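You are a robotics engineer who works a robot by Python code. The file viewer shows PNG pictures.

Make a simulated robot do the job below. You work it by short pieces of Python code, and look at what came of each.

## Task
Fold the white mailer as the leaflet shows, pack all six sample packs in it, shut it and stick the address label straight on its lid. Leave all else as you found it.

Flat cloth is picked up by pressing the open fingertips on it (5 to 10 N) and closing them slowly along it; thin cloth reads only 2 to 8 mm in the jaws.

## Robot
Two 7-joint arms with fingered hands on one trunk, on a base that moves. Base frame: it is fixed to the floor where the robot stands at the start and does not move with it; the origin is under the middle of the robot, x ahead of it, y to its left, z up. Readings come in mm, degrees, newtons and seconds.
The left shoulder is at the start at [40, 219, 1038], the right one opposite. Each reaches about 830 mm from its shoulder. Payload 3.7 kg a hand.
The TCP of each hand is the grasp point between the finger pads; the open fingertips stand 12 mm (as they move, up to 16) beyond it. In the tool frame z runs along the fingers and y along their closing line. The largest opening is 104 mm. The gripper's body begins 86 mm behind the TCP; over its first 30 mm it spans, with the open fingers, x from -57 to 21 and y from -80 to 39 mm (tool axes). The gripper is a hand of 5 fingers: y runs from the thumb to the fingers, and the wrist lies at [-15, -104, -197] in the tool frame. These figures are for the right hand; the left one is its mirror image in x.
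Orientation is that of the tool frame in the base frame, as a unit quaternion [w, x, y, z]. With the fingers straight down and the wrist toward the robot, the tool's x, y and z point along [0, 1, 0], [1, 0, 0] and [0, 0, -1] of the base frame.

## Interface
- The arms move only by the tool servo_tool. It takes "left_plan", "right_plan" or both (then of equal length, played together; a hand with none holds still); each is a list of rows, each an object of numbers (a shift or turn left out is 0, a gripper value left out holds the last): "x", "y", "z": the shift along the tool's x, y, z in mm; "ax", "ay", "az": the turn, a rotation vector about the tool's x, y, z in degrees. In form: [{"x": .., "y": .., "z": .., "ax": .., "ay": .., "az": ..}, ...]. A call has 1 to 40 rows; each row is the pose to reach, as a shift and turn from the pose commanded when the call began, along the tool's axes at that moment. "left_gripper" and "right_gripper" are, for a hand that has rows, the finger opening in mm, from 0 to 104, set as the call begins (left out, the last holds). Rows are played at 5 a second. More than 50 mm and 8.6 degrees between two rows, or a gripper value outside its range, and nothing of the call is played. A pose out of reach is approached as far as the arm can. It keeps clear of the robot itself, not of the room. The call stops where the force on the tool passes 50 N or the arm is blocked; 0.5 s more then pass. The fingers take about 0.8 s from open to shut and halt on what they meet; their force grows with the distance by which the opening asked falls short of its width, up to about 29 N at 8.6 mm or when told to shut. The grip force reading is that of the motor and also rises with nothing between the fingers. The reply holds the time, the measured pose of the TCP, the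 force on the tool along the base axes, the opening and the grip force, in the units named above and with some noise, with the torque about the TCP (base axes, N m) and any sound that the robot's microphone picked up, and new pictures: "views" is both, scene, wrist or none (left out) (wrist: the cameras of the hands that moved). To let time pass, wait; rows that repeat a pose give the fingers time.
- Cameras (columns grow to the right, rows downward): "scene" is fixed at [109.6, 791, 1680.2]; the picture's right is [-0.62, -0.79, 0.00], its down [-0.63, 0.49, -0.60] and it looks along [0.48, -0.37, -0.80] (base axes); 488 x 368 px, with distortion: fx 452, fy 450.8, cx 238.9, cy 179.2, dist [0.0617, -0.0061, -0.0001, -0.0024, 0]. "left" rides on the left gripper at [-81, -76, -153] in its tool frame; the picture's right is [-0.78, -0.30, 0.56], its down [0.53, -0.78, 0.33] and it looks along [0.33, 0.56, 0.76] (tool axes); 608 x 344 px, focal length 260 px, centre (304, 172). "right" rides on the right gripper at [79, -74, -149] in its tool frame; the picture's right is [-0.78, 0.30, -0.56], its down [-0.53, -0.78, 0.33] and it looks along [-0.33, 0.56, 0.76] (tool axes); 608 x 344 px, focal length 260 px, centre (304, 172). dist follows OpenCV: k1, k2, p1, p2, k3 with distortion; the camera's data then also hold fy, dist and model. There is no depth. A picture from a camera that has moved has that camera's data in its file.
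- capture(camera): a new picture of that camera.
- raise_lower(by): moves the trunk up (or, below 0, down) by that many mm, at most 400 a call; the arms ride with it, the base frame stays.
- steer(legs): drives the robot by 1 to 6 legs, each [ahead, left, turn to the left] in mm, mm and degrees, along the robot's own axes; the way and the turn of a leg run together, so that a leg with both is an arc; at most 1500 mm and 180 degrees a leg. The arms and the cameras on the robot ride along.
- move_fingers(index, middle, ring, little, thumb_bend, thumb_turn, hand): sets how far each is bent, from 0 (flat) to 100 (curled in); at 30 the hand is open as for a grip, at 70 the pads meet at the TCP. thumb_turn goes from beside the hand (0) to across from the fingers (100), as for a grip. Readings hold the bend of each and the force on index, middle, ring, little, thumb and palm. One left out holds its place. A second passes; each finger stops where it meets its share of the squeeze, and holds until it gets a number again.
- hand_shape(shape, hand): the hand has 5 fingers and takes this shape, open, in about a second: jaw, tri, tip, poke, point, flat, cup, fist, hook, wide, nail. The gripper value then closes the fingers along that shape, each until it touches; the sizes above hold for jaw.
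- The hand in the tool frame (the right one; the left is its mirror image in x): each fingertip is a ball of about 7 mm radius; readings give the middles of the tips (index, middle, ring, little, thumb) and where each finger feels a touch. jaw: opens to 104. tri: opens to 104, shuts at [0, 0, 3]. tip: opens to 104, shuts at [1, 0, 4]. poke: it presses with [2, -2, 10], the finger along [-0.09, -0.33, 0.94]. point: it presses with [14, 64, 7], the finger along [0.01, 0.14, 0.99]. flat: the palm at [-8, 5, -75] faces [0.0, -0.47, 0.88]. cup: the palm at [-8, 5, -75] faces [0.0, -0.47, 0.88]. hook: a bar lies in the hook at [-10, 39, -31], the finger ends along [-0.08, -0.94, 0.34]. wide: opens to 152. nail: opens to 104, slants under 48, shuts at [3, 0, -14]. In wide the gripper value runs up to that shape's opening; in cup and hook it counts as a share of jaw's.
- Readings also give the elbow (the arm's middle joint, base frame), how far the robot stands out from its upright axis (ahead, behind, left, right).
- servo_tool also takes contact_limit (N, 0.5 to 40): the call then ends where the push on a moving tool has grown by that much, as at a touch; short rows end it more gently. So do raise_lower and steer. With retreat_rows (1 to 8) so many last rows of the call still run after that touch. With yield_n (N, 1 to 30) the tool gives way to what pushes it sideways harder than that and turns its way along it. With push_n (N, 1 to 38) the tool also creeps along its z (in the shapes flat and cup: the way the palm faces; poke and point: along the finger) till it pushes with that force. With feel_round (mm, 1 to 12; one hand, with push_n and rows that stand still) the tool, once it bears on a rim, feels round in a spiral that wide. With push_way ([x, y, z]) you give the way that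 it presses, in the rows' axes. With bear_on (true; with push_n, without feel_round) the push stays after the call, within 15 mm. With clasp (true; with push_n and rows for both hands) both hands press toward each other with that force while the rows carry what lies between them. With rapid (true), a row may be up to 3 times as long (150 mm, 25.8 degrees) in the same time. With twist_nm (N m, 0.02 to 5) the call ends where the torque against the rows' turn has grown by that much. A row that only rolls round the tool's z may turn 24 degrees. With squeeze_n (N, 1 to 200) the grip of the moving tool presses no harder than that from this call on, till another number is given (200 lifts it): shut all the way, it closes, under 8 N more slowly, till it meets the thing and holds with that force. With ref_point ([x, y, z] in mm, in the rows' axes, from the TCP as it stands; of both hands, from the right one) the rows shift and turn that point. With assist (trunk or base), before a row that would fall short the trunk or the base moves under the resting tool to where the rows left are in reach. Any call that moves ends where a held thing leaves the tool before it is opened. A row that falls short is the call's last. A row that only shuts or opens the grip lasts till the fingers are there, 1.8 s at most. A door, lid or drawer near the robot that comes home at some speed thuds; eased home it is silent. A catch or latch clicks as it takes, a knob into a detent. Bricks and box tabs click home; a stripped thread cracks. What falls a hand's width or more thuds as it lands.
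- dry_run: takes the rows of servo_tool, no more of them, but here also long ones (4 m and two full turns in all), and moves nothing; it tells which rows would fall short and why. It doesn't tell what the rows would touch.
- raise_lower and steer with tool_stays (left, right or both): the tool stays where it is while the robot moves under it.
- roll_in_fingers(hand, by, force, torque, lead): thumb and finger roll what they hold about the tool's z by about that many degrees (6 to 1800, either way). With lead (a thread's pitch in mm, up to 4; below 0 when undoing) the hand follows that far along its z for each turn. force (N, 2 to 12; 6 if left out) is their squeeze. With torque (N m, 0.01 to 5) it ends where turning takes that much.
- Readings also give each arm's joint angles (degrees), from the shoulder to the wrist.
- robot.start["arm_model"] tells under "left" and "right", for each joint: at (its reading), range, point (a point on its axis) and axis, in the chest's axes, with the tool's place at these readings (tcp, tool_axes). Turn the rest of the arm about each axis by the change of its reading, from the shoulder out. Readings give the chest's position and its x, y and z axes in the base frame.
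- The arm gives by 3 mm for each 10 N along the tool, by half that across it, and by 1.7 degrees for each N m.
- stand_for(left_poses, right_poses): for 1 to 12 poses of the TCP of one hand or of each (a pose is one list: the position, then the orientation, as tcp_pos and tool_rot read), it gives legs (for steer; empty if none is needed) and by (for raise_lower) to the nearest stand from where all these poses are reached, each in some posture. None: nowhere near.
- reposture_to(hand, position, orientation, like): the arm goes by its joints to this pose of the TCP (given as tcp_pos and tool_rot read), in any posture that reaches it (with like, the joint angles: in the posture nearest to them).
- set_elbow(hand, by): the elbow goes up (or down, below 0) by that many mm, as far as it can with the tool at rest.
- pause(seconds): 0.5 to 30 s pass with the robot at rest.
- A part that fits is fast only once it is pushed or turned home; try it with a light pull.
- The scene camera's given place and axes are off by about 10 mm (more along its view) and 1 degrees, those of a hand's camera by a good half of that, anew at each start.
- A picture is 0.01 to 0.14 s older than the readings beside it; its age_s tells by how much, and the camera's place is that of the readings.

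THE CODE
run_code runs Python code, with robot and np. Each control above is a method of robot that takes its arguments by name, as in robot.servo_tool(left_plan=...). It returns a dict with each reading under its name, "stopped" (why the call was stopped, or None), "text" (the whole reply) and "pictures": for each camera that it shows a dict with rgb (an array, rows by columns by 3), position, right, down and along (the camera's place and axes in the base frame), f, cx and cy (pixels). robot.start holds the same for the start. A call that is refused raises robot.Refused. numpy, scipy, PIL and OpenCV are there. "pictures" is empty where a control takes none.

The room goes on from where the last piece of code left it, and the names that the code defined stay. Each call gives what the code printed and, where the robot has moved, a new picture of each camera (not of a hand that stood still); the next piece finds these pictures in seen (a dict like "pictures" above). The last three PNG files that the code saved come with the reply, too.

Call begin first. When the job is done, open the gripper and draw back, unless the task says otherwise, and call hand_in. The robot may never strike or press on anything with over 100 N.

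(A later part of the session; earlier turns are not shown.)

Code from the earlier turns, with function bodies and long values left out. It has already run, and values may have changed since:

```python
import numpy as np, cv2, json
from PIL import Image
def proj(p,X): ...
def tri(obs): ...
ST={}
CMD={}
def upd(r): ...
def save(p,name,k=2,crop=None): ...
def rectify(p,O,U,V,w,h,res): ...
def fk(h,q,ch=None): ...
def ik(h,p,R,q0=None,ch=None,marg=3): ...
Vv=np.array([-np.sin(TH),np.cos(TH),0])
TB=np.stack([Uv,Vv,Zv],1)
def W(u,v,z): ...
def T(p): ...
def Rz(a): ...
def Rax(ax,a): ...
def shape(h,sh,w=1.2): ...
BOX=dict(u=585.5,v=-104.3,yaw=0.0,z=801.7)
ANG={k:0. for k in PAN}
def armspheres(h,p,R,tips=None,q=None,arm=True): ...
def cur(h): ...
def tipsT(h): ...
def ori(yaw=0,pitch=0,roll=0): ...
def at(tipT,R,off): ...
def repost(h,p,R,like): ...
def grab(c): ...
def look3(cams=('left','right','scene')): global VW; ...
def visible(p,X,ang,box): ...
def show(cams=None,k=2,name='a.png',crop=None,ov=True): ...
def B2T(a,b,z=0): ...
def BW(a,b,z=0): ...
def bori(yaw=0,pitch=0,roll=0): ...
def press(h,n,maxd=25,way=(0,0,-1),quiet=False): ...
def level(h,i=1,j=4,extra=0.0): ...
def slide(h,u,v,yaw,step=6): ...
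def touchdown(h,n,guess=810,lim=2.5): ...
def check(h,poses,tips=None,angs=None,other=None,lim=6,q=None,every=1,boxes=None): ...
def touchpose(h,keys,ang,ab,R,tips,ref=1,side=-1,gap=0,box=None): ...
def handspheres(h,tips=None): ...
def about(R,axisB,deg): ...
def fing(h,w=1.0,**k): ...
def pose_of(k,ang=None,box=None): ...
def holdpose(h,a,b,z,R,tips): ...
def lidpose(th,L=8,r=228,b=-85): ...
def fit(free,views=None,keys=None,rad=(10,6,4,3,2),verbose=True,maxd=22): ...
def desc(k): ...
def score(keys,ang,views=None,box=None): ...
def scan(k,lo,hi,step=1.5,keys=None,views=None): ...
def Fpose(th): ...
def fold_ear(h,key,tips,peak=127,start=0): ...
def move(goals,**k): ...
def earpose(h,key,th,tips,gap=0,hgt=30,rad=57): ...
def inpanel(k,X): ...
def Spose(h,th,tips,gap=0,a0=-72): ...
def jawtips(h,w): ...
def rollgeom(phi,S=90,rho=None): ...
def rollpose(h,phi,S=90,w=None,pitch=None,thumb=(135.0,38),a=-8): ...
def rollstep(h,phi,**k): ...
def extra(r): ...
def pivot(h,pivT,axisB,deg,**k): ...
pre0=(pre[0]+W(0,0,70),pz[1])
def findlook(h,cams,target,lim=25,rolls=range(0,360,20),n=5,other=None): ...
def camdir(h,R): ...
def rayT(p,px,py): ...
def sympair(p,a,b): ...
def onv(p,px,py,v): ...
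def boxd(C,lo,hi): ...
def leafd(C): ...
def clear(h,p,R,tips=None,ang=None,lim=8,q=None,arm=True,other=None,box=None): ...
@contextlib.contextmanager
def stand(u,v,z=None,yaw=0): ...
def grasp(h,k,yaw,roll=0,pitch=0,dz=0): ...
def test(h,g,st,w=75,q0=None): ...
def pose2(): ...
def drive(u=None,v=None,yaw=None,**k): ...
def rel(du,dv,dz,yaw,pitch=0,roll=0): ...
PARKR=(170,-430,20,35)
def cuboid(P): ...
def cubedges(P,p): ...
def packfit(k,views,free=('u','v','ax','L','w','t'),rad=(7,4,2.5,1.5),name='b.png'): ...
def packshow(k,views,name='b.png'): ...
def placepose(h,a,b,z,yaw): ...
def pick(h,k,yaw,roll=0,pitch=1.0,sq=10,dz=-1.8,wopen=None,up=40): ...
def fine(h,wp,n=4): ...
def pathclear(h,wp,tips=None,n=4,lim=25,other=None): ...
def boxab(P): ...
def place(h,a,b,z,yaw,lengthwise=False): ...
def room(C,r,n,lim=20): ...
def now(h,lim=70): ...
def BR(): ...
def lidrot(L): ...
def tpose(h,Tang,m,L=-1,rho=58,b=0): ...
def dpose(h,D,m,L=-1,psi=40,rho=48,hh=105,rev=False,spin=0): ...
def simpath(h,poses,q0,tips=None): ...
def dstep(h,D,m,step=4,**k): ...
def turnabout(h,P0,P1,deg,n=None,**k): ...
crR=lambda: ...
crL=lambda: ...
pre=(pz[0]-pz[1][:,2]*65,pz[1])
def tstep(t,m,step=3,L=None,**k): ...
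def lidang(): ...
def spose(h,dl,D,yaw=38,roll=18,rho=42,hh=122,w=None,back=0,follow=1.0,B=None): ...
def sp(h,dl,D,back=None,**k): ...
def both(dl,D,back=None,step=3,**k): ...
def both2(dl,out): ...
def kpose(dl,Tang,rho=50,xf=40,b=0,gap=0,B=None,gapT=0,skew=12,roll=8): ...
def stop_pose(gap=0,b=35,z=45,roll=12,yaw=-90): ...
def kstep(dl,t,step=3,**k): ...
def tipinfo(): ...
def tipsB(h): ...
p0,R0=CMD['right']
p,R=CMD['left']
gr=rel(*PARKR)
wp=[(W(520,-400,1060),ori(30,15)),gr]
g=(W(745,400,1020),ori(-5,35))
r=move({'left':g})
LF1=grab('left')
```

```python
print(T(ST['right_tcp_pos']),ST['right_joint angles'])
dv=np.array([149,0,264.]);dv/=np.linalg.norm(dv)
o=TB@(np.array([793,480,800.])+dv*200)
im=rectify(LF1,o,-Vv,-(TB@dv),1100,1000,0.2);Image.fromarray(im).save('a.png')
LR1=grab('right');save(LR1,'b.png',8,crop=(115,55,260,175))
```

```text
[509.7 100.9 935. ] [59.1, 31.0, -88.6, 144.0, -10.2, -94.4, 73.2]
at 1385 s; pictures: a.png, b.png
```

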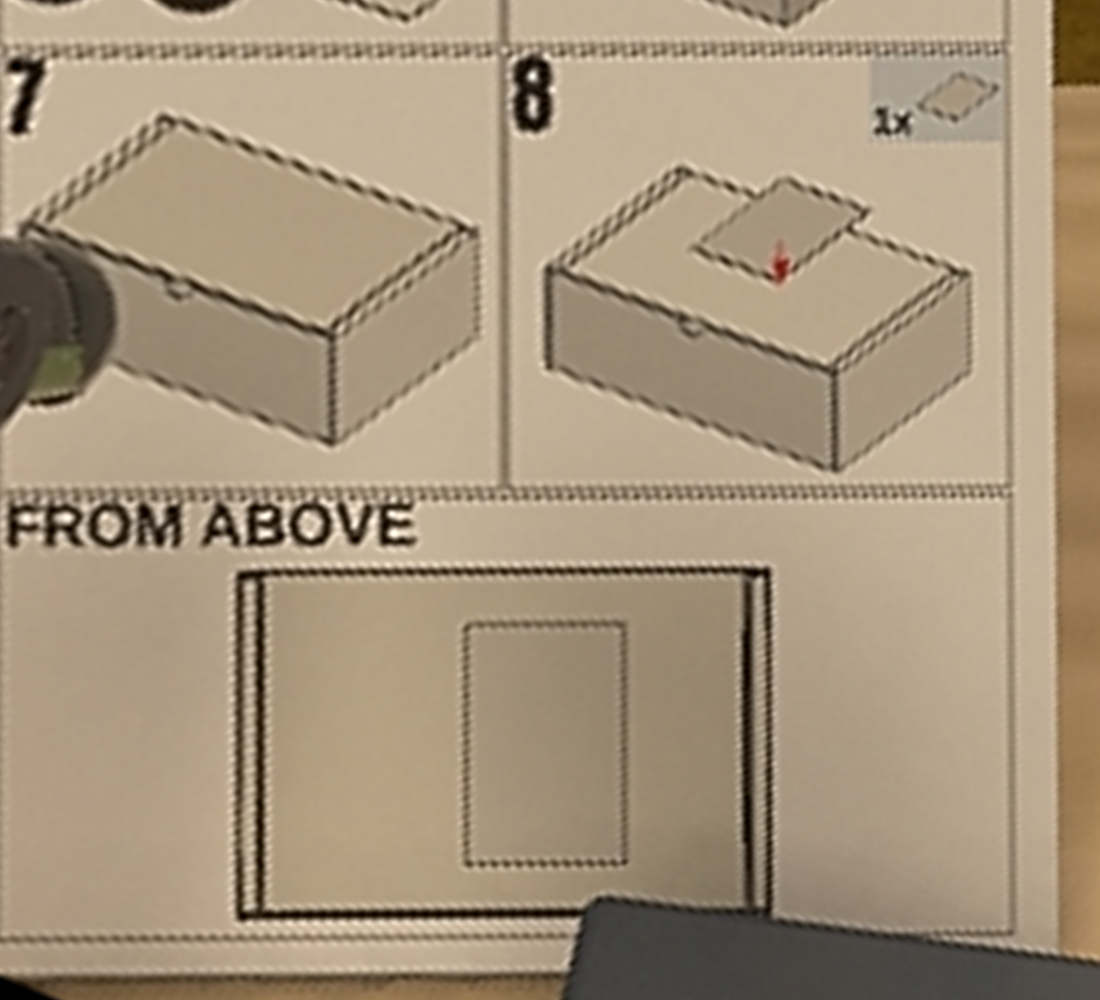

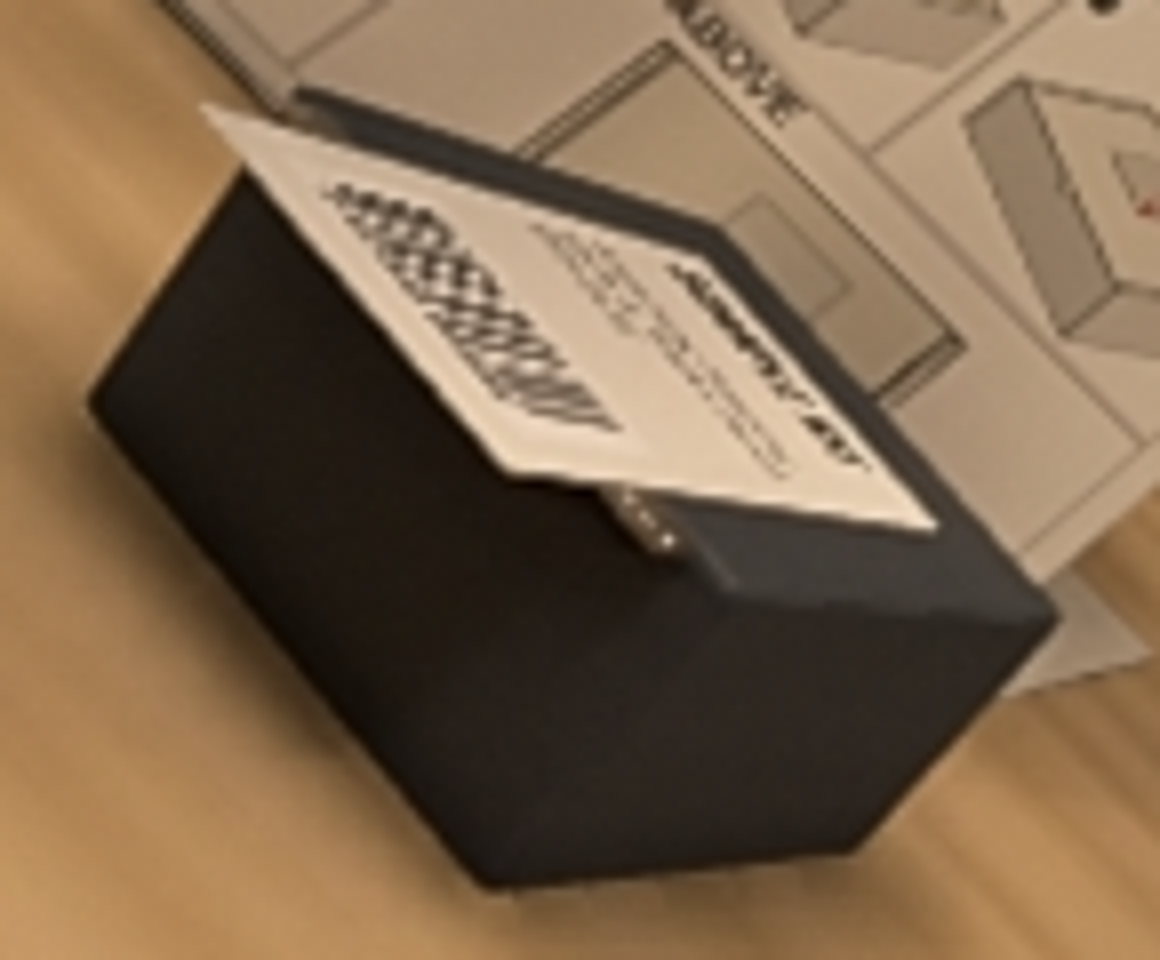

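```python
gl=(W(650,340,985),ori(-12,12));gr=(W(700,130,880),ori(70,45))
pathclear('left',[gl],lim=30);pathclear('right',[(W(600,60,960),ori(30,30)),gr],lim=30)
r=move({'left':gl});LA=grab('left')
gl2=(W(650,470,900),ori(-75,45));pathclear('left',[(W(620,470,1000),ori(-50,30)),gl2],lim=30)
r=move({'left':[(W(620,470,1000),ori(-50,30)),gl2],'right':[(W(600,60,960),ori(30,30)),gr]})
LB_=grab('left');LC=grab('right')
Image.fromarray(np.vstack([cv2.resize(p['rgb'],None,fx=2,fy=2,interpolation=cv2.INTER_CUBIC) for p in(LA,LB_,LC)])).save('a.png')
```

```text
left [-41. 131.  32. 117.  57. -32.  74.] elbow [ 317.6  563.7 1281.9] {}
right [ 73.  31. -97.  73.  12.  27.  62.] elbow [ 432.2 -255.5 1045.8] {'SHORT': (5, 0, array([532.9,  89.7, 941. ])), 'B': (15.9, 'fore'), 'L': (9.7, 'fore'), 'EBl': (16.9, 'fore'), 'Dl': (10.3, 'fore'), 'Sl': (12.3, 'fore'), 'Rl': (10.9, 'fore'), 'Il': (10.9, 'fore')}
left: p=[529.8, 505.4, 984.1] F=[0.9, 0.3, -0.1] w=27.8 ff=[0.0, 0.0, 0.0, 0.1, 0.0, 0.0]
  >left joints allow a turn about the tool's z of: [20.0, -90.0]
left [-63. 133.   0.  69.  51.  81.  42.] elbow [ 366.4  563.6 1211.2] {'SHORT': (37, 9, array([650., 470., 900.]))}
  [left off by 32.9 mm 9.2 deg]
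  [right off by 36.5 mm 10.5 deg]
left: p=[486.0, 629.7, 932.0] F=[-0.1, -0.6, 0.5] w=27.8 ff=[0.1, 0.0, 0.1, 0.0, 0.0, 0.0]
right: p=[617.4, 295.7, 899.7] F=[-0.2, -0.4, -0.4] w=40.3 ff=[0.0, 0.0, 0.0, 0.0, 0.0, 0.1]
  >left hand out of reach, approached as far as the arm can: row 13 (row 13: joint 1 at its end (1 is at the shoulder); short by 6.0 mm and 2.0 degrees)
  >left joints allow a turn about the tool's z of: [0.0, -230.0]
  >right joints allow a turn about the tool's z of: [180.0, -280.0]
at 1389 s; pictures: scene, right, left
```

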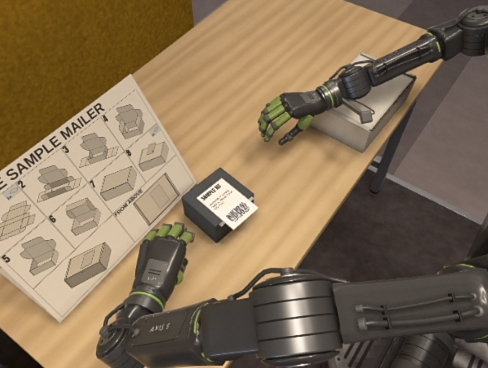

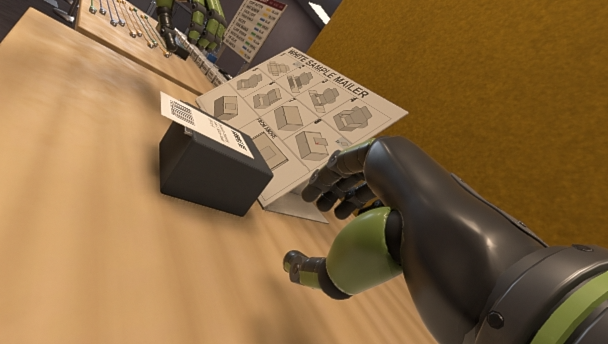

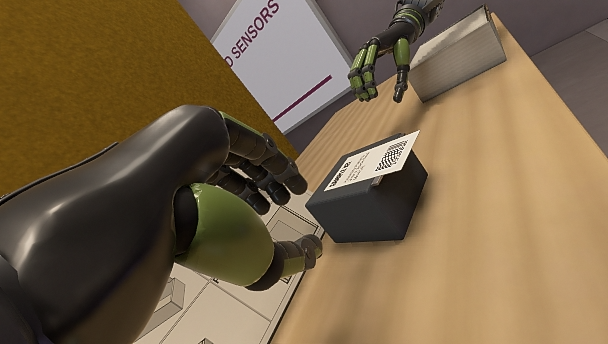

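```python
r=move({'right':(W(620,20,1010),ori(45,25))},step=20)
r=move({'left':(W(560,520,1100),ori(-45,20))},step=20);print(ST['left_joint angles'],ST['right_joint angles'])
def zoom(p,c,k=8):
    im=cv2.resize(p['rgb'][c[1]:c[3],c[0]:c[2]],None,fx=k,fy=k,interpolation=cv2.INTER_CUBIC).copy()
    for x in range((c[0]//10+1)*10,c[2],10):
        X=int((x-c[0]+.5)*k);cv2.line(im,(X,0),(X,8),(255,0,0),1);cv2.putText(im,str(x),(X-14,22),0,.42,(255,0,0),1)
    for y in range((c[1]//10+1)*10,c[3],10):
        Y=int((y-c[1]+.5)*k);cv2.line(im,(0,Y),(8,Y),(255,0,0),1);cv2.putText(im,str(y),(10,Y+4),0,.42,(255,0,0),1)
    return im
Image.fromarray(zoom(LB_,(310,120,435,205),9)).save('a.png');Image.fromarray(zoom(LC,(150,80,275,175),9)).save('b.png');save(LA,'c.png',2)
```

```text
right: p=[588.2, 192.8, 1010.6] F=[-1.2, 0.1, -0.3] w=40.3 ff=[0.1, 0.1, 0.0, 0.1, 0.0, 0.1]
  >right joints allow a turn about the tool's z of: [140.0, -10.0]
left: p=[390.6, 656.4, 1097.9] F=[0.0, 0.2, 0.2] w=27.8 ff=[0.0, 0.1, 0.0, 0.1, 0.0, 0.0]
  >left joints allow a turn about the tool's z of: [320.0, -50.0]
[-2.7, 137.5, -26.9, 94.7, 26.1, 54.9, 82.1] [122.4, 52.6, -125.7, 120.1, 54.9, -17.5, 53.4]
at 1394 s; pictures: scene, right, left, a.png, b.png, c.png
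```

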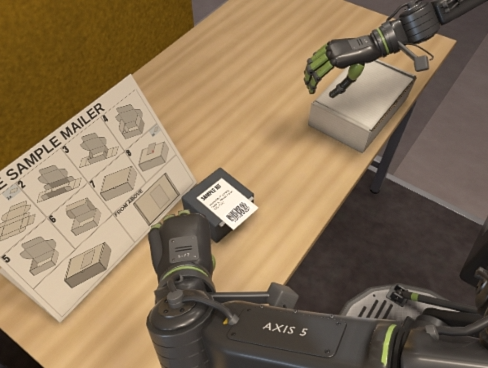

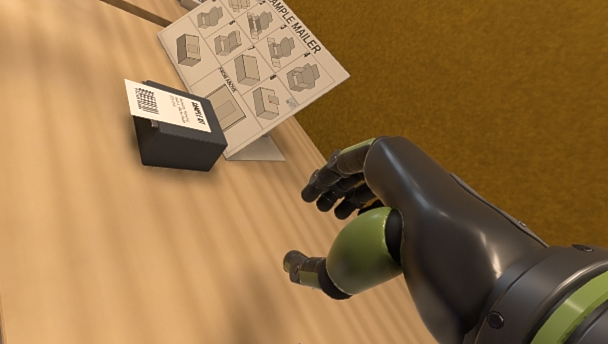

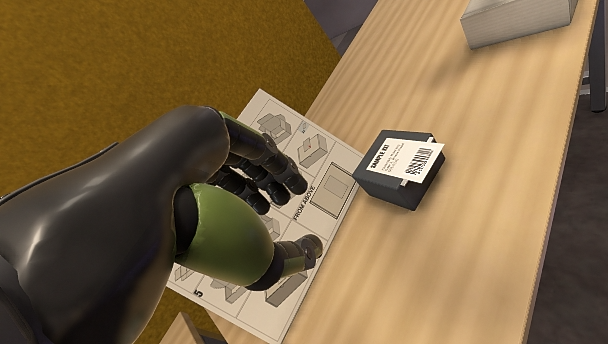

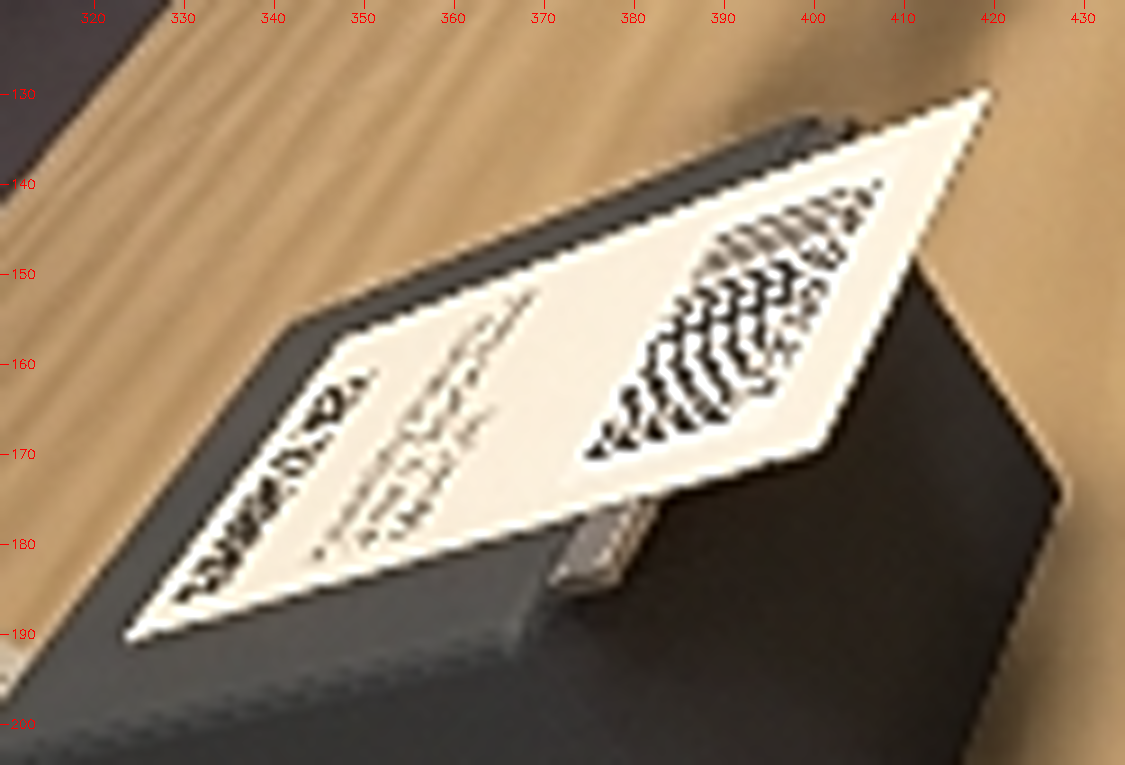

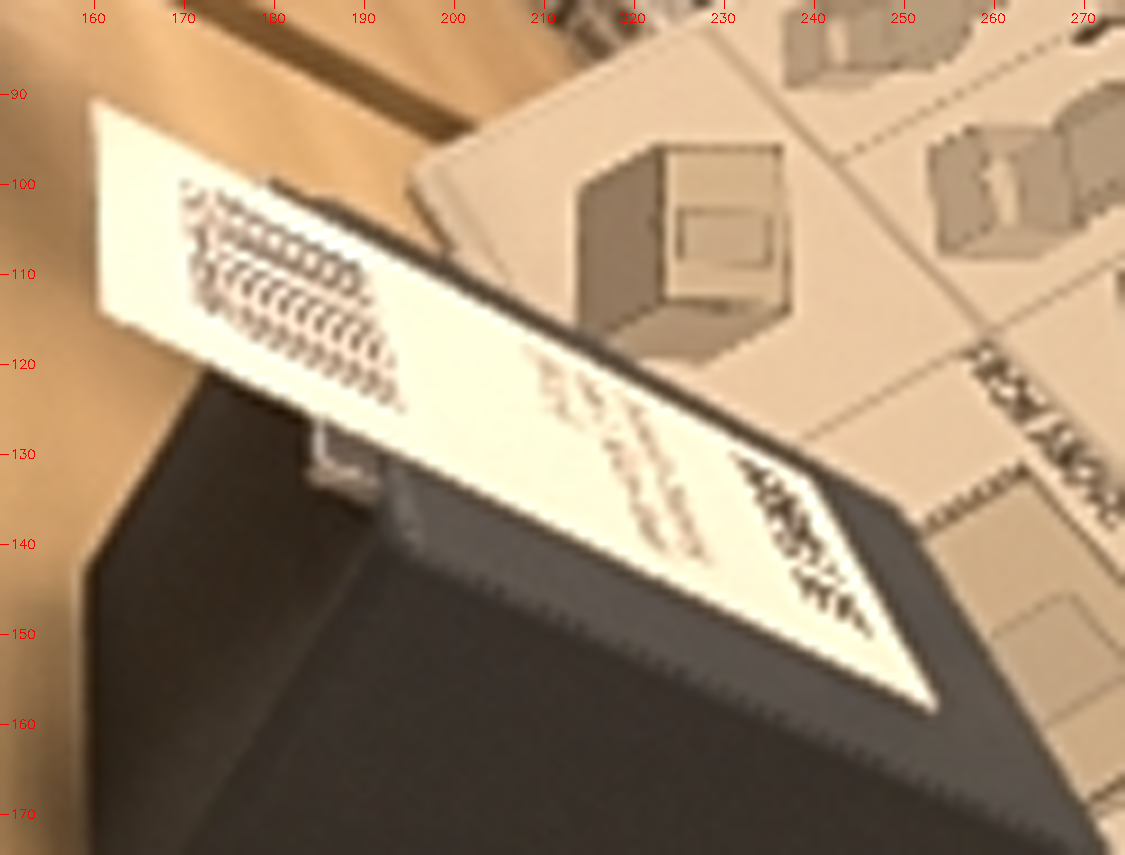

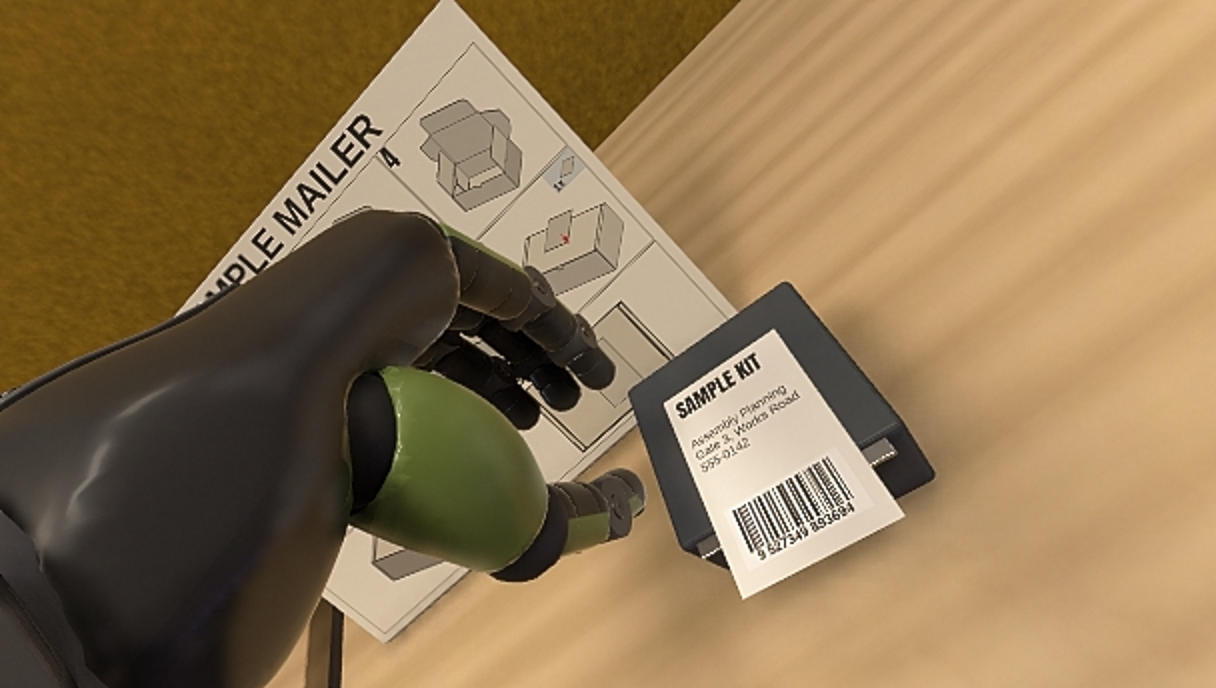

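```python
obs={'FL':[(LB_,323,191),(LC,239.5,132.7),(LA,331.3,201.3)],'FR':[(LB_,347.3,157),(LC,254,159),(LA,386.8,164.3)],'NR':[(LB_,420,129),(LC,160.7,114.3),(LA,452.3,257.8)],'NL':[(LB_,401,169.3),(LC,159.5,90),(LA,371.3,299.8)]}
LQ={}
for k,o in obs.items():
    X,e=tri(o);LQ[k]=TB.T@X;print(k,LQ[k].round(1),e)
print('len',np.linalg.norm(LQ['FL']-LQ['NL']),np.linalg.norm(LQ['FR']-LQ['NR']),'wid',np.linalg.norm(LQ['FL']-LQ['FR']),np.linalg.norm(LQ['NL']-LQ['NR']))
d=(LQ['FL']+LQ['FR']-LQ['NL']-LQ['NR'])/2;LY=np.degrees(np.arctan2(d[1],d[0]));print('yaw',LY,'slope',np.degrees(np.arcsin(d[2]/np.linalg.norm(d))))
NC=(LQ['NL']+LQ['NR'])/2;ed=d/np.linalg.norm(d)
for nm,o in (('bar L front',[(LB_,378.3,183.8),(LA,350.5,278.5)]),('bar R front',[(LC,184.5,131.5),(LA,447.5,225)]),('body front-left foot',[(LB_,403,240),(LC,158.5,143)])):
    X,e=tri(o);X=TB.T@X;print(nm,X.round(1),e,'from near edge',((X-NC)@ed).round(1))
```

```text
FL [730.5 338.5 877. ] [0.6, 0.5, 0.6]
FR [719.3 262.8 876.8] [0.7, 0.7, 0.8]
NR [606.4 280.2 877.1] [1.4, 0.8, 1.9]
NL [617.3 355.3 877.2] [0.8, 0.9, 1.6]
len 114.42860085721559 114.1618862542773 wid 76.54281496204037 75.87951752559282
yaw -8.62454906464327 slope -0.13942186569665624
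bar L front [644.  362.8 874.5] [1.9, 1.9] from near edge 25.0
bar R front [629.6 265.5 875. ] [1.2, 1.2] from near edge 25.4
body front-left foot [652.8 371.5 802.3] [0.0, 0.0] from near edge 32.6
at 1394 s; pictures: none, as the robot has not moved
```

```python
LY=-8.6;ed=Rz(LY)@np.array([1.,0,0]);el=Rz(LY)@np.array([0,1.,0]);NC=np.array([611.8,317.8,877.0])
def labgrasp(pit=72,depth=12,dz=0.5): return at(NC+ed*depth+[0,0,dz],ori(LY,pit),[4,-0.3,3.5])
def prd(C):
    P=(C-NC)@Rz(LY);return np.minimum(boxd(P,(32,-62,-77),(130,62,-1)),boxd(P,(25,-52,-6),(33,52,-1)))
def labcheck(pz,w,q):
    C,r,n=armspheres('left',*pz,jawtips('left',w),q);o={}
    for nm,d in(('printer',prd(C)),('table',boxd(C,(483,-650,770),(1200,750,800)))):
        d=d-r;j=d.argmin();o[nm]=(round(float(d[j]),1),str(n[j]))
    return o
qP=[60,45,-75,120,-25,-70,90]
for st in ((60,130,1110),(60,60,1110),(20,100,1110),(60,100,1050),(100,30,1110)):
    with stand(*st):
        q,e,ea=ik('left',*labgrasp(),qP);print(st,np.round(q),round(e),T(fk('left',q)[2][3]),labcheck(labgrasp(),26,q))
BOX.update(u=589,v=-183,yaw=-1.7);ANG.update(B=90,L=91.8,F=87,T=87,Dl=89,Dr=89)
for tilt in(8,11,14):
    Rl=BR()@Rax([0,1,0],tilt);far=B2T(57.2,-19.7,83);pin=far-TB.T@Rl@np.array([102.3,0,0])
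    pz=at(pin,bori(0,72-tilt),[4,-0.3,3.5])
    for st in ((80,-330),(80,-400)):
      with stand(*st):
        q,e,ea=ik('left',*pz,qP);print(tilt,st,np.round(q),round(e),clear('left',*pz,jawtips('left',1),q=q,lim=12))
```

```text
(60, 130, 1110) [ 49.  51. -91. 104. -71. -67. 128.] 0 [262.2 581.4 970.5] {'printer': (14.6, 'middle3'), 'table': (28.9, 'wrist')}
(60, 60, 1110) [ 50.  60. -92. 102. -75. -64. 140.] 0 [235.  541.2 997.1] {'printer': (14.6, 'middle3'), 'table': (28.9, 'wrist')}
(20, 100, 1110) [ 53.  51. -91.  95. -71. -62. 136.] 0 [230.8 550.9 980.3] {'printer': (14.6, 'middle3'), 'table': (28.9, 'wrist')}
(60, 100, 1050) [ 51.  60. -85. 112. -65. -60. 125.] 0 [239.1 580.7 940.9] {'printer': (14.6, 'middle3'), 'table': (28.9, 'wrist')}
(100, 30, 1110) [ 47.  67. -94. 107. -79. -67. 143.] 0 [ 242.8  532.  1014.8] {'printer': (14.6, 'middle3'), 'table': (28.9, 'wrist')}
8 (80, -330) [ 41.  46. -90. 126. -61. -83.  99.] 0 {'F': (-1.1, 'thumb2'), 'L': (0.5, 'thumb2'), 'T': (2.3, 'thumb2')}
8 (80, -400) [ 40.  59. -90. 127. -63. -78. 110.] 0 {'F': (-1.1, 'thumb2'), 'L': (0.5, 'thumb2'), 'T': (2.3, 'thumb2')}
11 (80, -330) [ 41.  46. -89. 128. -56. -83.  97.] 0 {'F': (6.4, 'thumb2'), 'L': (7.1, 'thumb2'), 'T': (9.3, 'thumb2')}
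11 (80, -400) [ 41.  60. -88. 130. -58. -76. 107.] 0 {'F': (6.4, 'thumb2'), 'L': (7.1, 'thumb2'), 'T': (9.3, 'thumb2')}
14 (80, -330) [ 43.  47. -87. 130. -51. -83.  94.] 0 {}
14 (80, -400) [ 42.  61. -87. 132. -52. -75. 104.] 0 {}
at 1394 s; pictures: none, as the robot has not moved
```

```python
drive(60,130,0)
g1=(W(500,400,1040),ori(LY,55));q,e,ea=ik('left',*g1,[65,55,-75,115,0,-60,80]);print(q.round(),e)
r=move({'left':(W(500,450,1090),ori(-30,30))},quiet=True);print(ST['left_joint angles'])
repost('left',*g1,list(q))
pz=labgrasp();pre=(pz[0]-TB@ed*45,pz[1]);pre0=(pre[0]+[0,0,60]-TB@ed*20,pz[1])
wz=pathclear('left',[pre0,pre],jawtips('left',28),lim=15,other=cur('right'));print(ST['right_joint angles'],T(ST['right_tcp_pos']))
```

```text
drive [ 58.7 131.2   0. ] z 1127.6 None []
[ 49.  94. -69. 141. -36. -41. 116.] 16.210278592028782
[11.8, 129.8, -23.4, 121.4, 35.2, 17.1, 78.8]
Traceback (most recent call last):
  File "code210", line 5, in <module>
    repost('left',*g1,list(q))
    ~~~~~~^^^^^^^^^^^^^^^^^^^^
  File "code37", line 5, in repost
    r=upd(robot.reposture_to(hand=h,position=[float(x) for x in p],orientation=R2q(R),like=[float(x) for x in q]));sync();brief(r,[h]);print(ST[h+'_joint angles'])
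          ~~~~~~~~~~~~~~~~~~^^^^^^^^^^^^^^^^^^^^^^^^^^^^^^^^^^^^^^^^^^^^^^^^^^^^^^^^^^^^^^^^^^^^^^^^^^^^^^^^^^^^^
Refused: it found no way there; nothing moved
at 1397 s; pictures: scene, right, left
```

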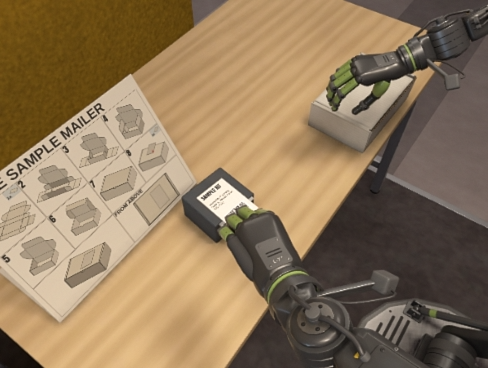

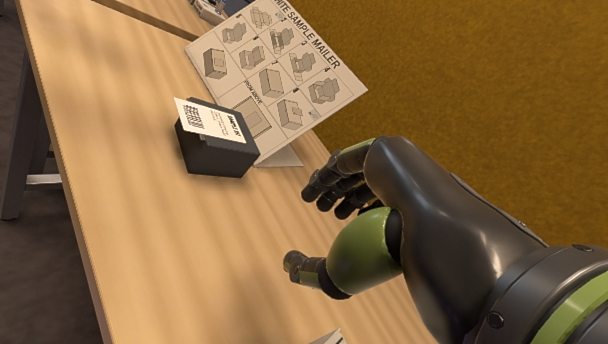

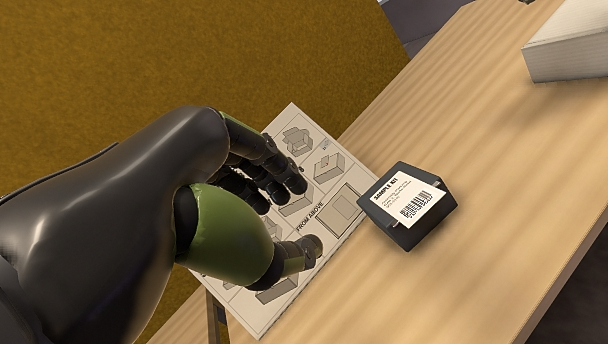

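```python
g1=(W(570,400,1110),ori(-10,25));q,e,ea=ik('left',*g1,[85,45,-70,110,45,-70,55]);print(q.round(),e,T(fk('left',q)[2][3]))
assert e<1
repost('left',*g1,list(q))
pz=labgrasp();pre=(pz[0]-TB@ed*45,pz[1]);pre0=(pre[0]+[0,0,75],ori(LY,60))
wz=pathclear('left',[pre0,pre],jawtips('left',28),lim=15,other=cur('right'));print(ST['right_joint angles'],T(ST['right_tcp_pos']))
```

```text
[ 88.  72. -63. 121.  63. -64.  43.] 0.0010297063456015188 [ 212.9  644.5 1132.4]
left: p=[437.1, 544.5, 1109.5] F=[1.0, -0.4, 0.5] w=27.8 ff=[0.1, 0.0, 0.0, 0.0, 0.1, 0.1]
[65.3, 65.6, -35.7, 121.7, 58.7, -72.9, 38.1]
left [   0.   36.  -31.  108. -100.  -34.  127.] elbow [116.9 527.9 872.2] {'printer': (7.0, 'middle3')}
[121.0, 52.9, -124.9, 120.2, 53.2, -17.8, 54.1] [ 553.8   38.1 1010.9]
at 1400 s; pictures: scene, left
```

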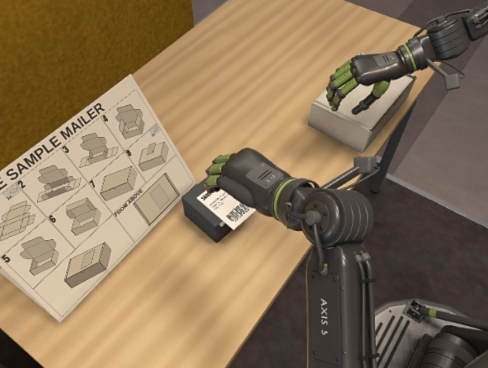

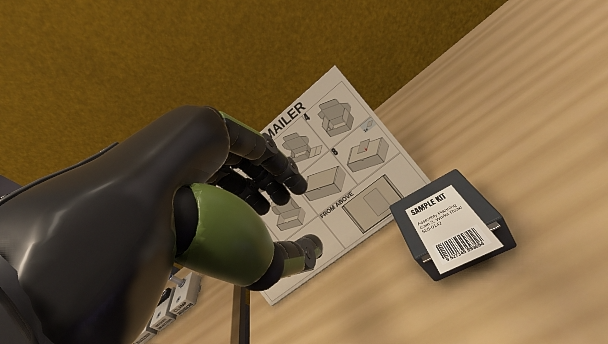

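```python
r=move({'left':[pre0,pre]},step=15,astep=5);print(ST['left_joint angles'],tipsT('left'))
P1=grab('left');P2=grab('right')
def labover(p,Q,k=3,crop=None,extra=None):
    im=cv2.resize(p['rgb'],None,fx=k,fy=k,interpolation=cv2.INTER_CUBIC);uv=(proj(p,np.array(Q)@TB.T)+.5)*k-.5
    cv2.polylines(im,[np.round(uv*8).astype(np.int32)],True,(255,0,0),1,cv2.LINE_AA,3)
    if extra is not None:
        for x in (proj(p,np.array(extra)@TB.T)+.5)*k-.5: cv2.drawMarker(im,(int(x[0]),int(x[1])),(0,255,255),0,9,1)
    if crop: im=im[crop[1]*k:crop[3]*k,crop[0]*k:crop[2]*k]
    return im
Q0=[LQ[k] for k in('FL','FR','NR','NL')]
Image.fromarray(labover(P1,Q0,4,(200,100,480,330),tipsT('left'))).save('a.png');Image.fromarray(labover(P2,Q0,5,(50,20,290,190),tipsT('left'))).save('b.png')
```

```text
left: p=[462.3, 466.4, 877.9] F=[0.6, 0.4, 0.5] w=27.8 ff=[0.0, 0.1, 0.1, 0.0, 0.0, 0.0]
  >left joints allow a turn about the tool's z of: [280.0, -100.0]
[0.1, 36.4, -31.6, 108.2, -99.2, -34.4, 125.6] [[584.9 311.  897.3]
 [585.5 328.5 898.1]
 [586.  345.5 898.1]
 [577.4 362.1 905.3]
 [570.  320.2 855. ]]
at 1404 s; pictures: scene, left, a.png, b.png
```

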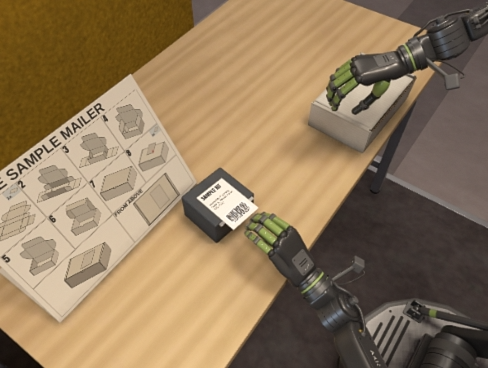

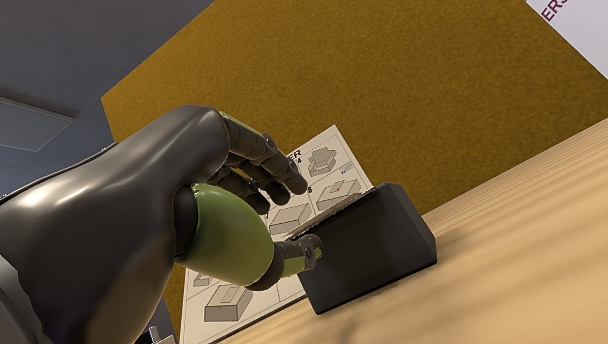

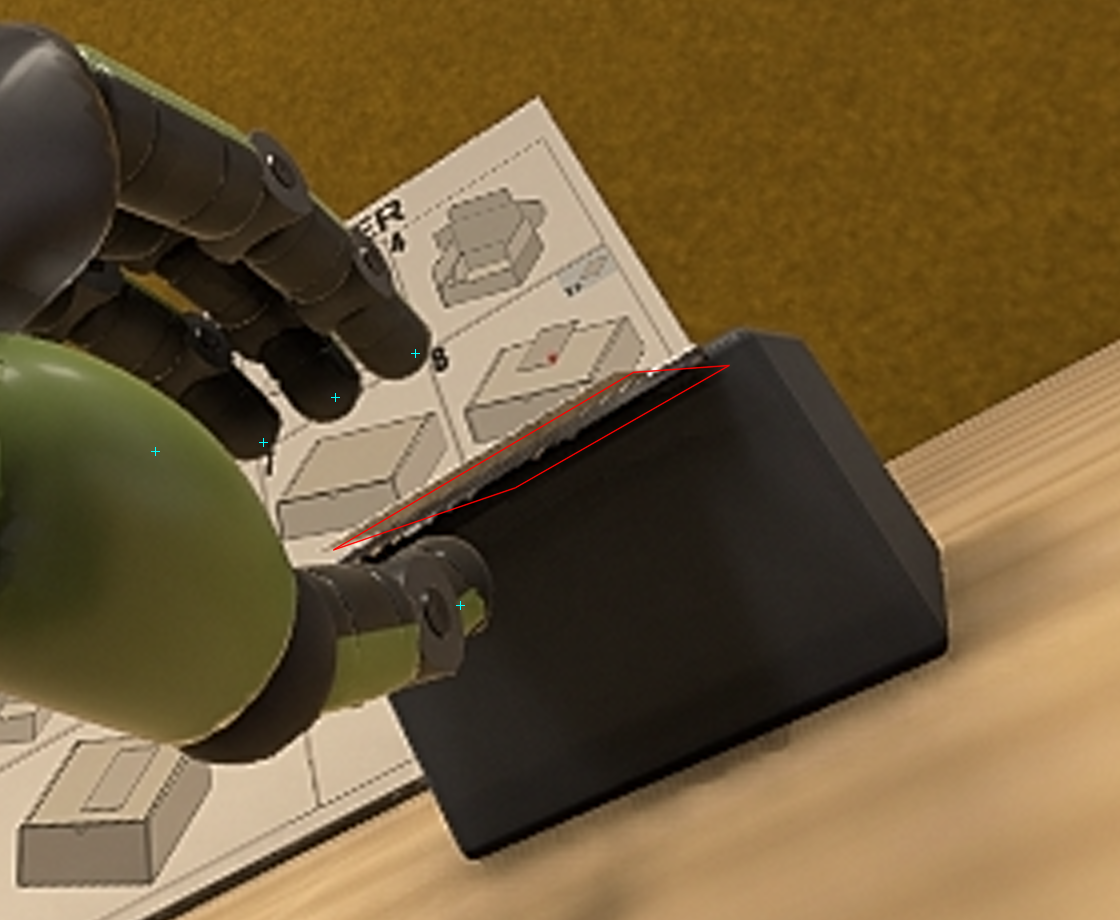

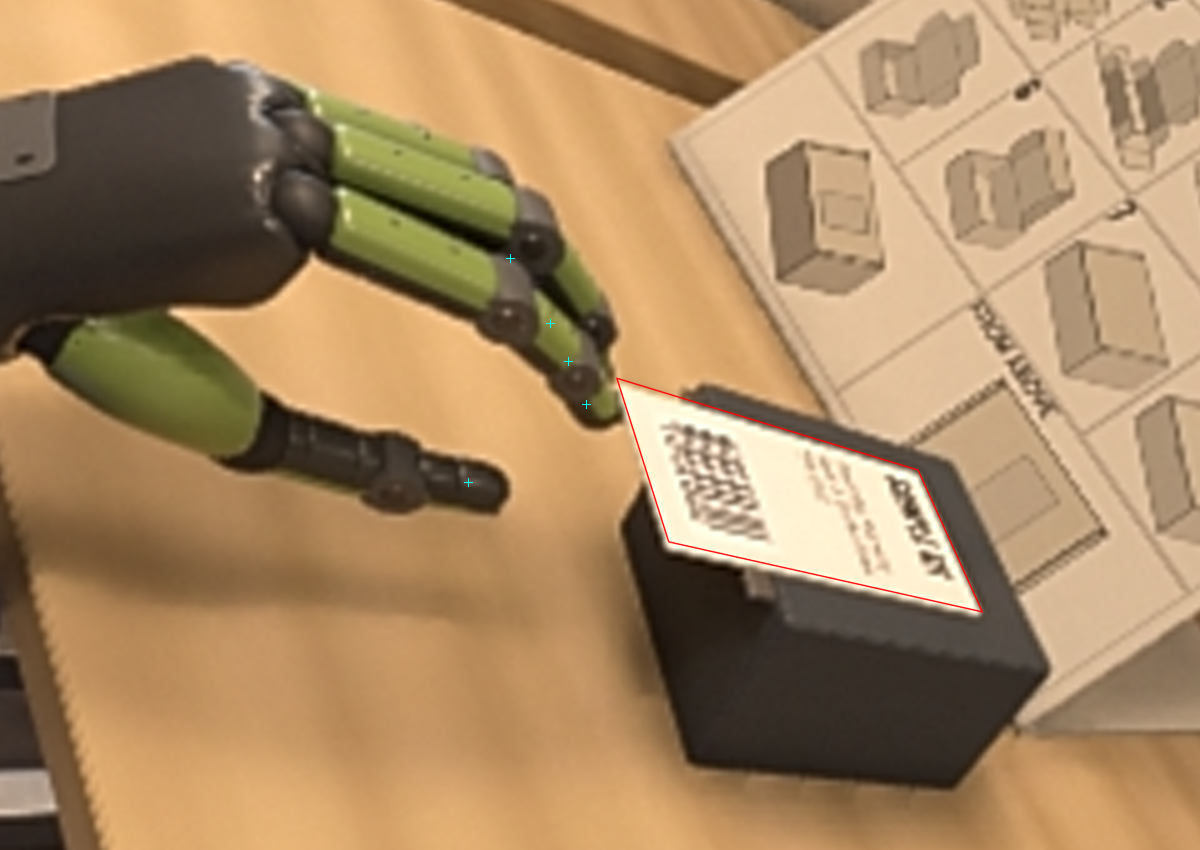

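```python
pz=labgrasp(depth=12,dz=1.0)
r=move({'left':pz},step=4,quiet=True,contact_limit=2);print(r.get('stopped'))
r=move({'left':(None,None)},hold=6,quiet=True,left_gripper=9);print(r['left_width'],r['left_finger forces'],tipsT('left'))
P1=grab('left');P2=grab('right')
Image.fromarray(labover(P1,Q0,7,(240,150,400,290),tipsT('left'))).save('a.png');Image.fromarray(labover(P2,Q0,7,(120,50,280,180),tipsT('left'))).save('b.png')
```

```text
None
9.8 [0.0, 0.0, 0.0, 0.0, 0.0, 0.0] [[624.9 304.1 891.4]
 [627.9 320.8 891.4]
 [627.9 339.1 894. ]
 [619.  354.5 898.4]
 [618.9 311.7 868.2]]
at 1409 s; pictures: scene, left, a.png, b.png
```

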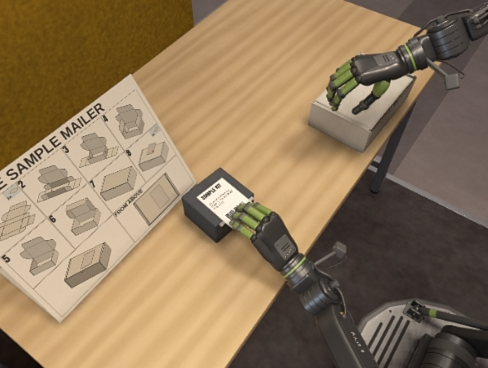

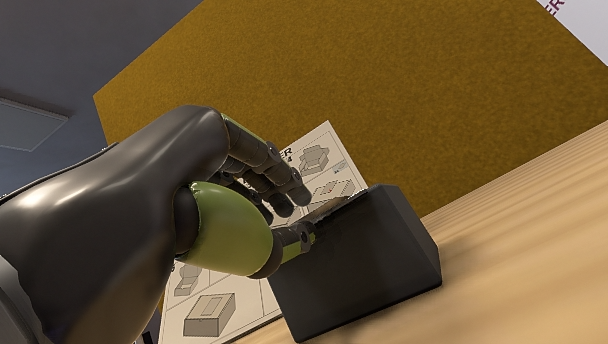

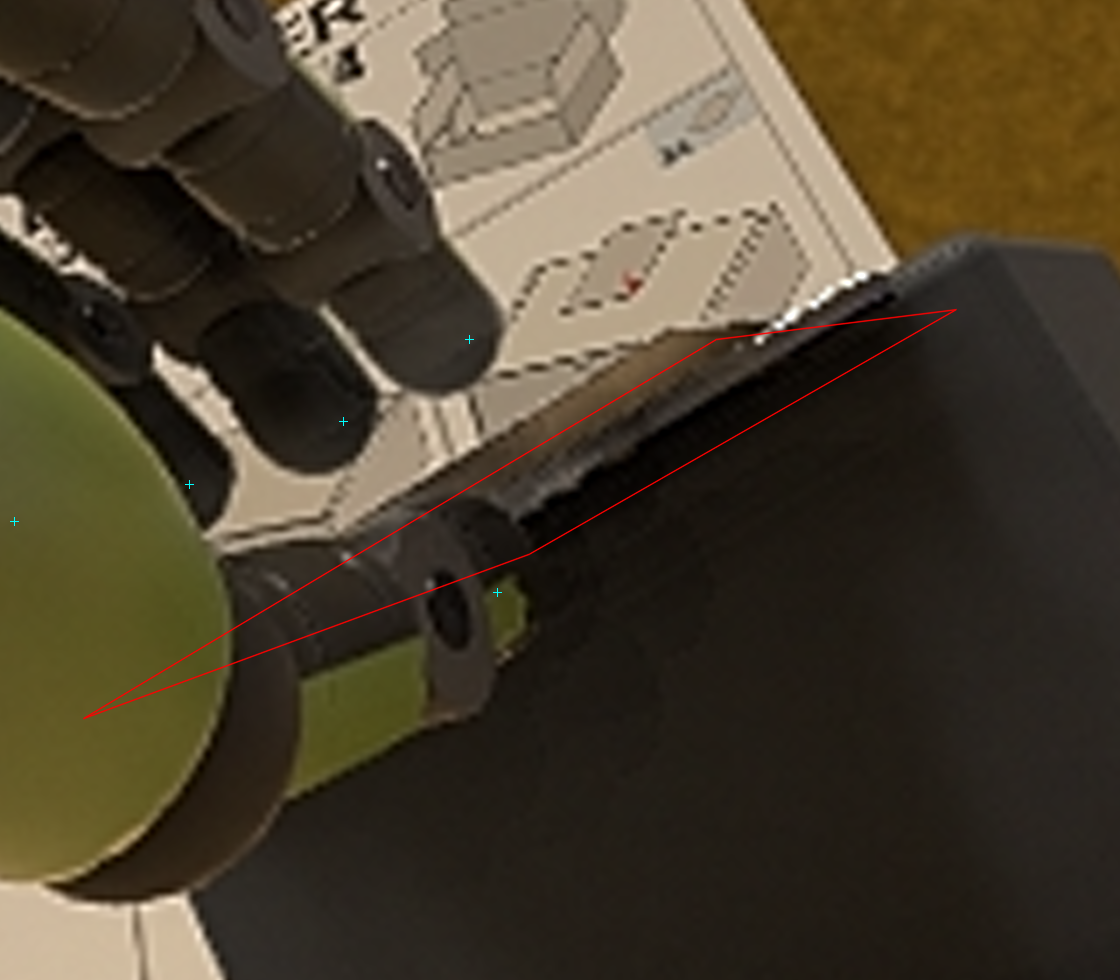

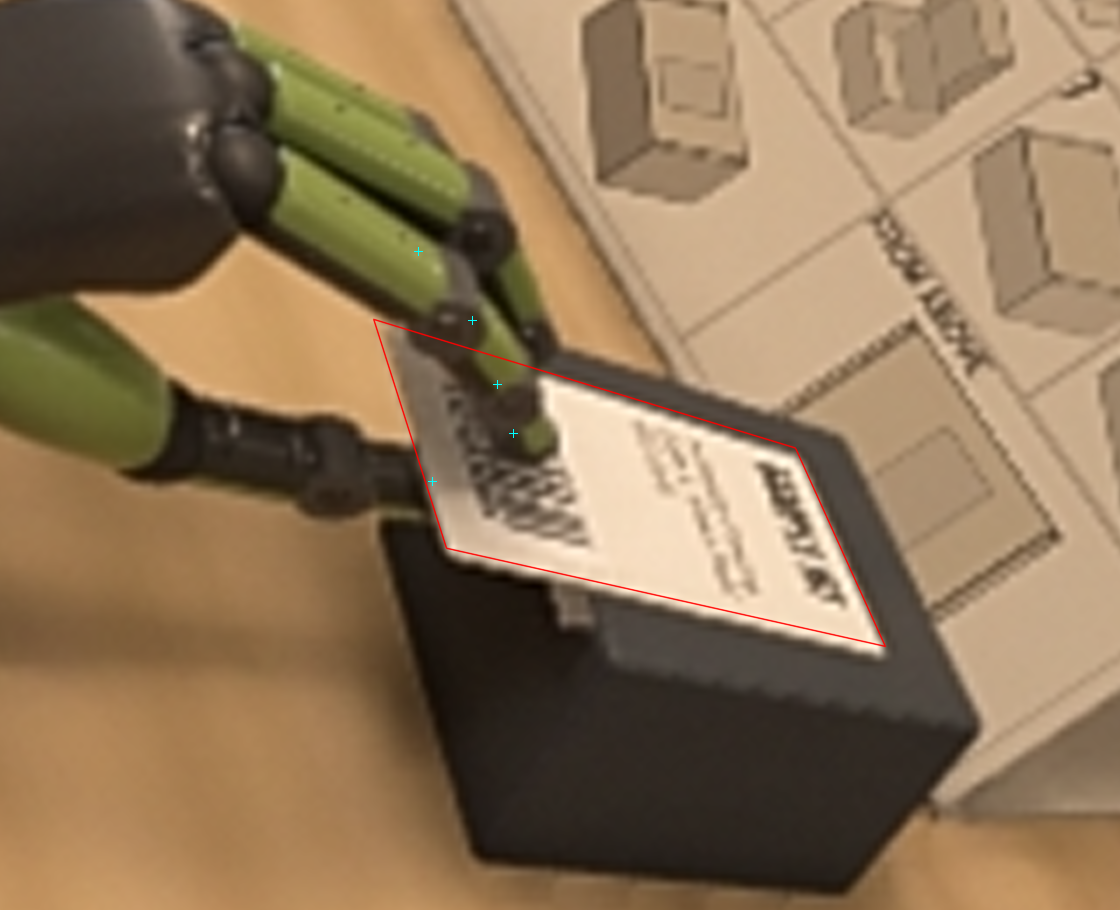

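```python
p,R=CMD['left']
r=move({'left':(p+[0,0,-2]+TB@ed*1.5,R)},step=1,hold=2,quiet=True)
r=move({'left':(None,None)},hold=12,quiet=True,left_gripper=0,squeeze_n=8);print(r['left_width'],r['left_finger forces'],T(r['left_ft_force']),tipsT('left'),extra(r))
P3=grab('right')
p,R=CMD['left']
for d,z in((4,1),(10,3),(25,10)):
    r=move({'left':(p-TB@ed*d+[0,0,z],R)},step=2,hold=1,quiet=True);print(d,r['left_finger forces'],T(r['left_ft_force']),r.get('stopped'),extra(r))
P1=grab('left');P2=grab('right')
Image.fromarray(np.vstack([labover(p_,Q0,6,(100,55,290,165)) for p_ in(P3,P2)])).save('b.png');save(P1,'a.png',2)
```

```text
0.7 [3.1, 2.3, 3.3, 0.0, 6.3, 0.1] [0.6 0.4 3.2] [[625.8 306.1 884.5]
 [628.8 322.5 883.7]
 [627.3 340.2 881.7]
 [617.6 355.4 886.3]
 [621.5 312.6 873. ]] []
4 [3.3, 1.8, 2.4, 0.1, 6.1, 0.0] [ 0.8 -0.1  1.7] None []
10 [3.9, 1.2, 1.3, 0.0, 6.2, 0.1] [0.9 0.1 0.2] None []
25 [3.8, 1.0, 1.2, 0.0, 5.9, 0.1] [ 0.2 -0.7  0.2] None []
at 1418 s; pictures: scene, left, b.png, a.png
```

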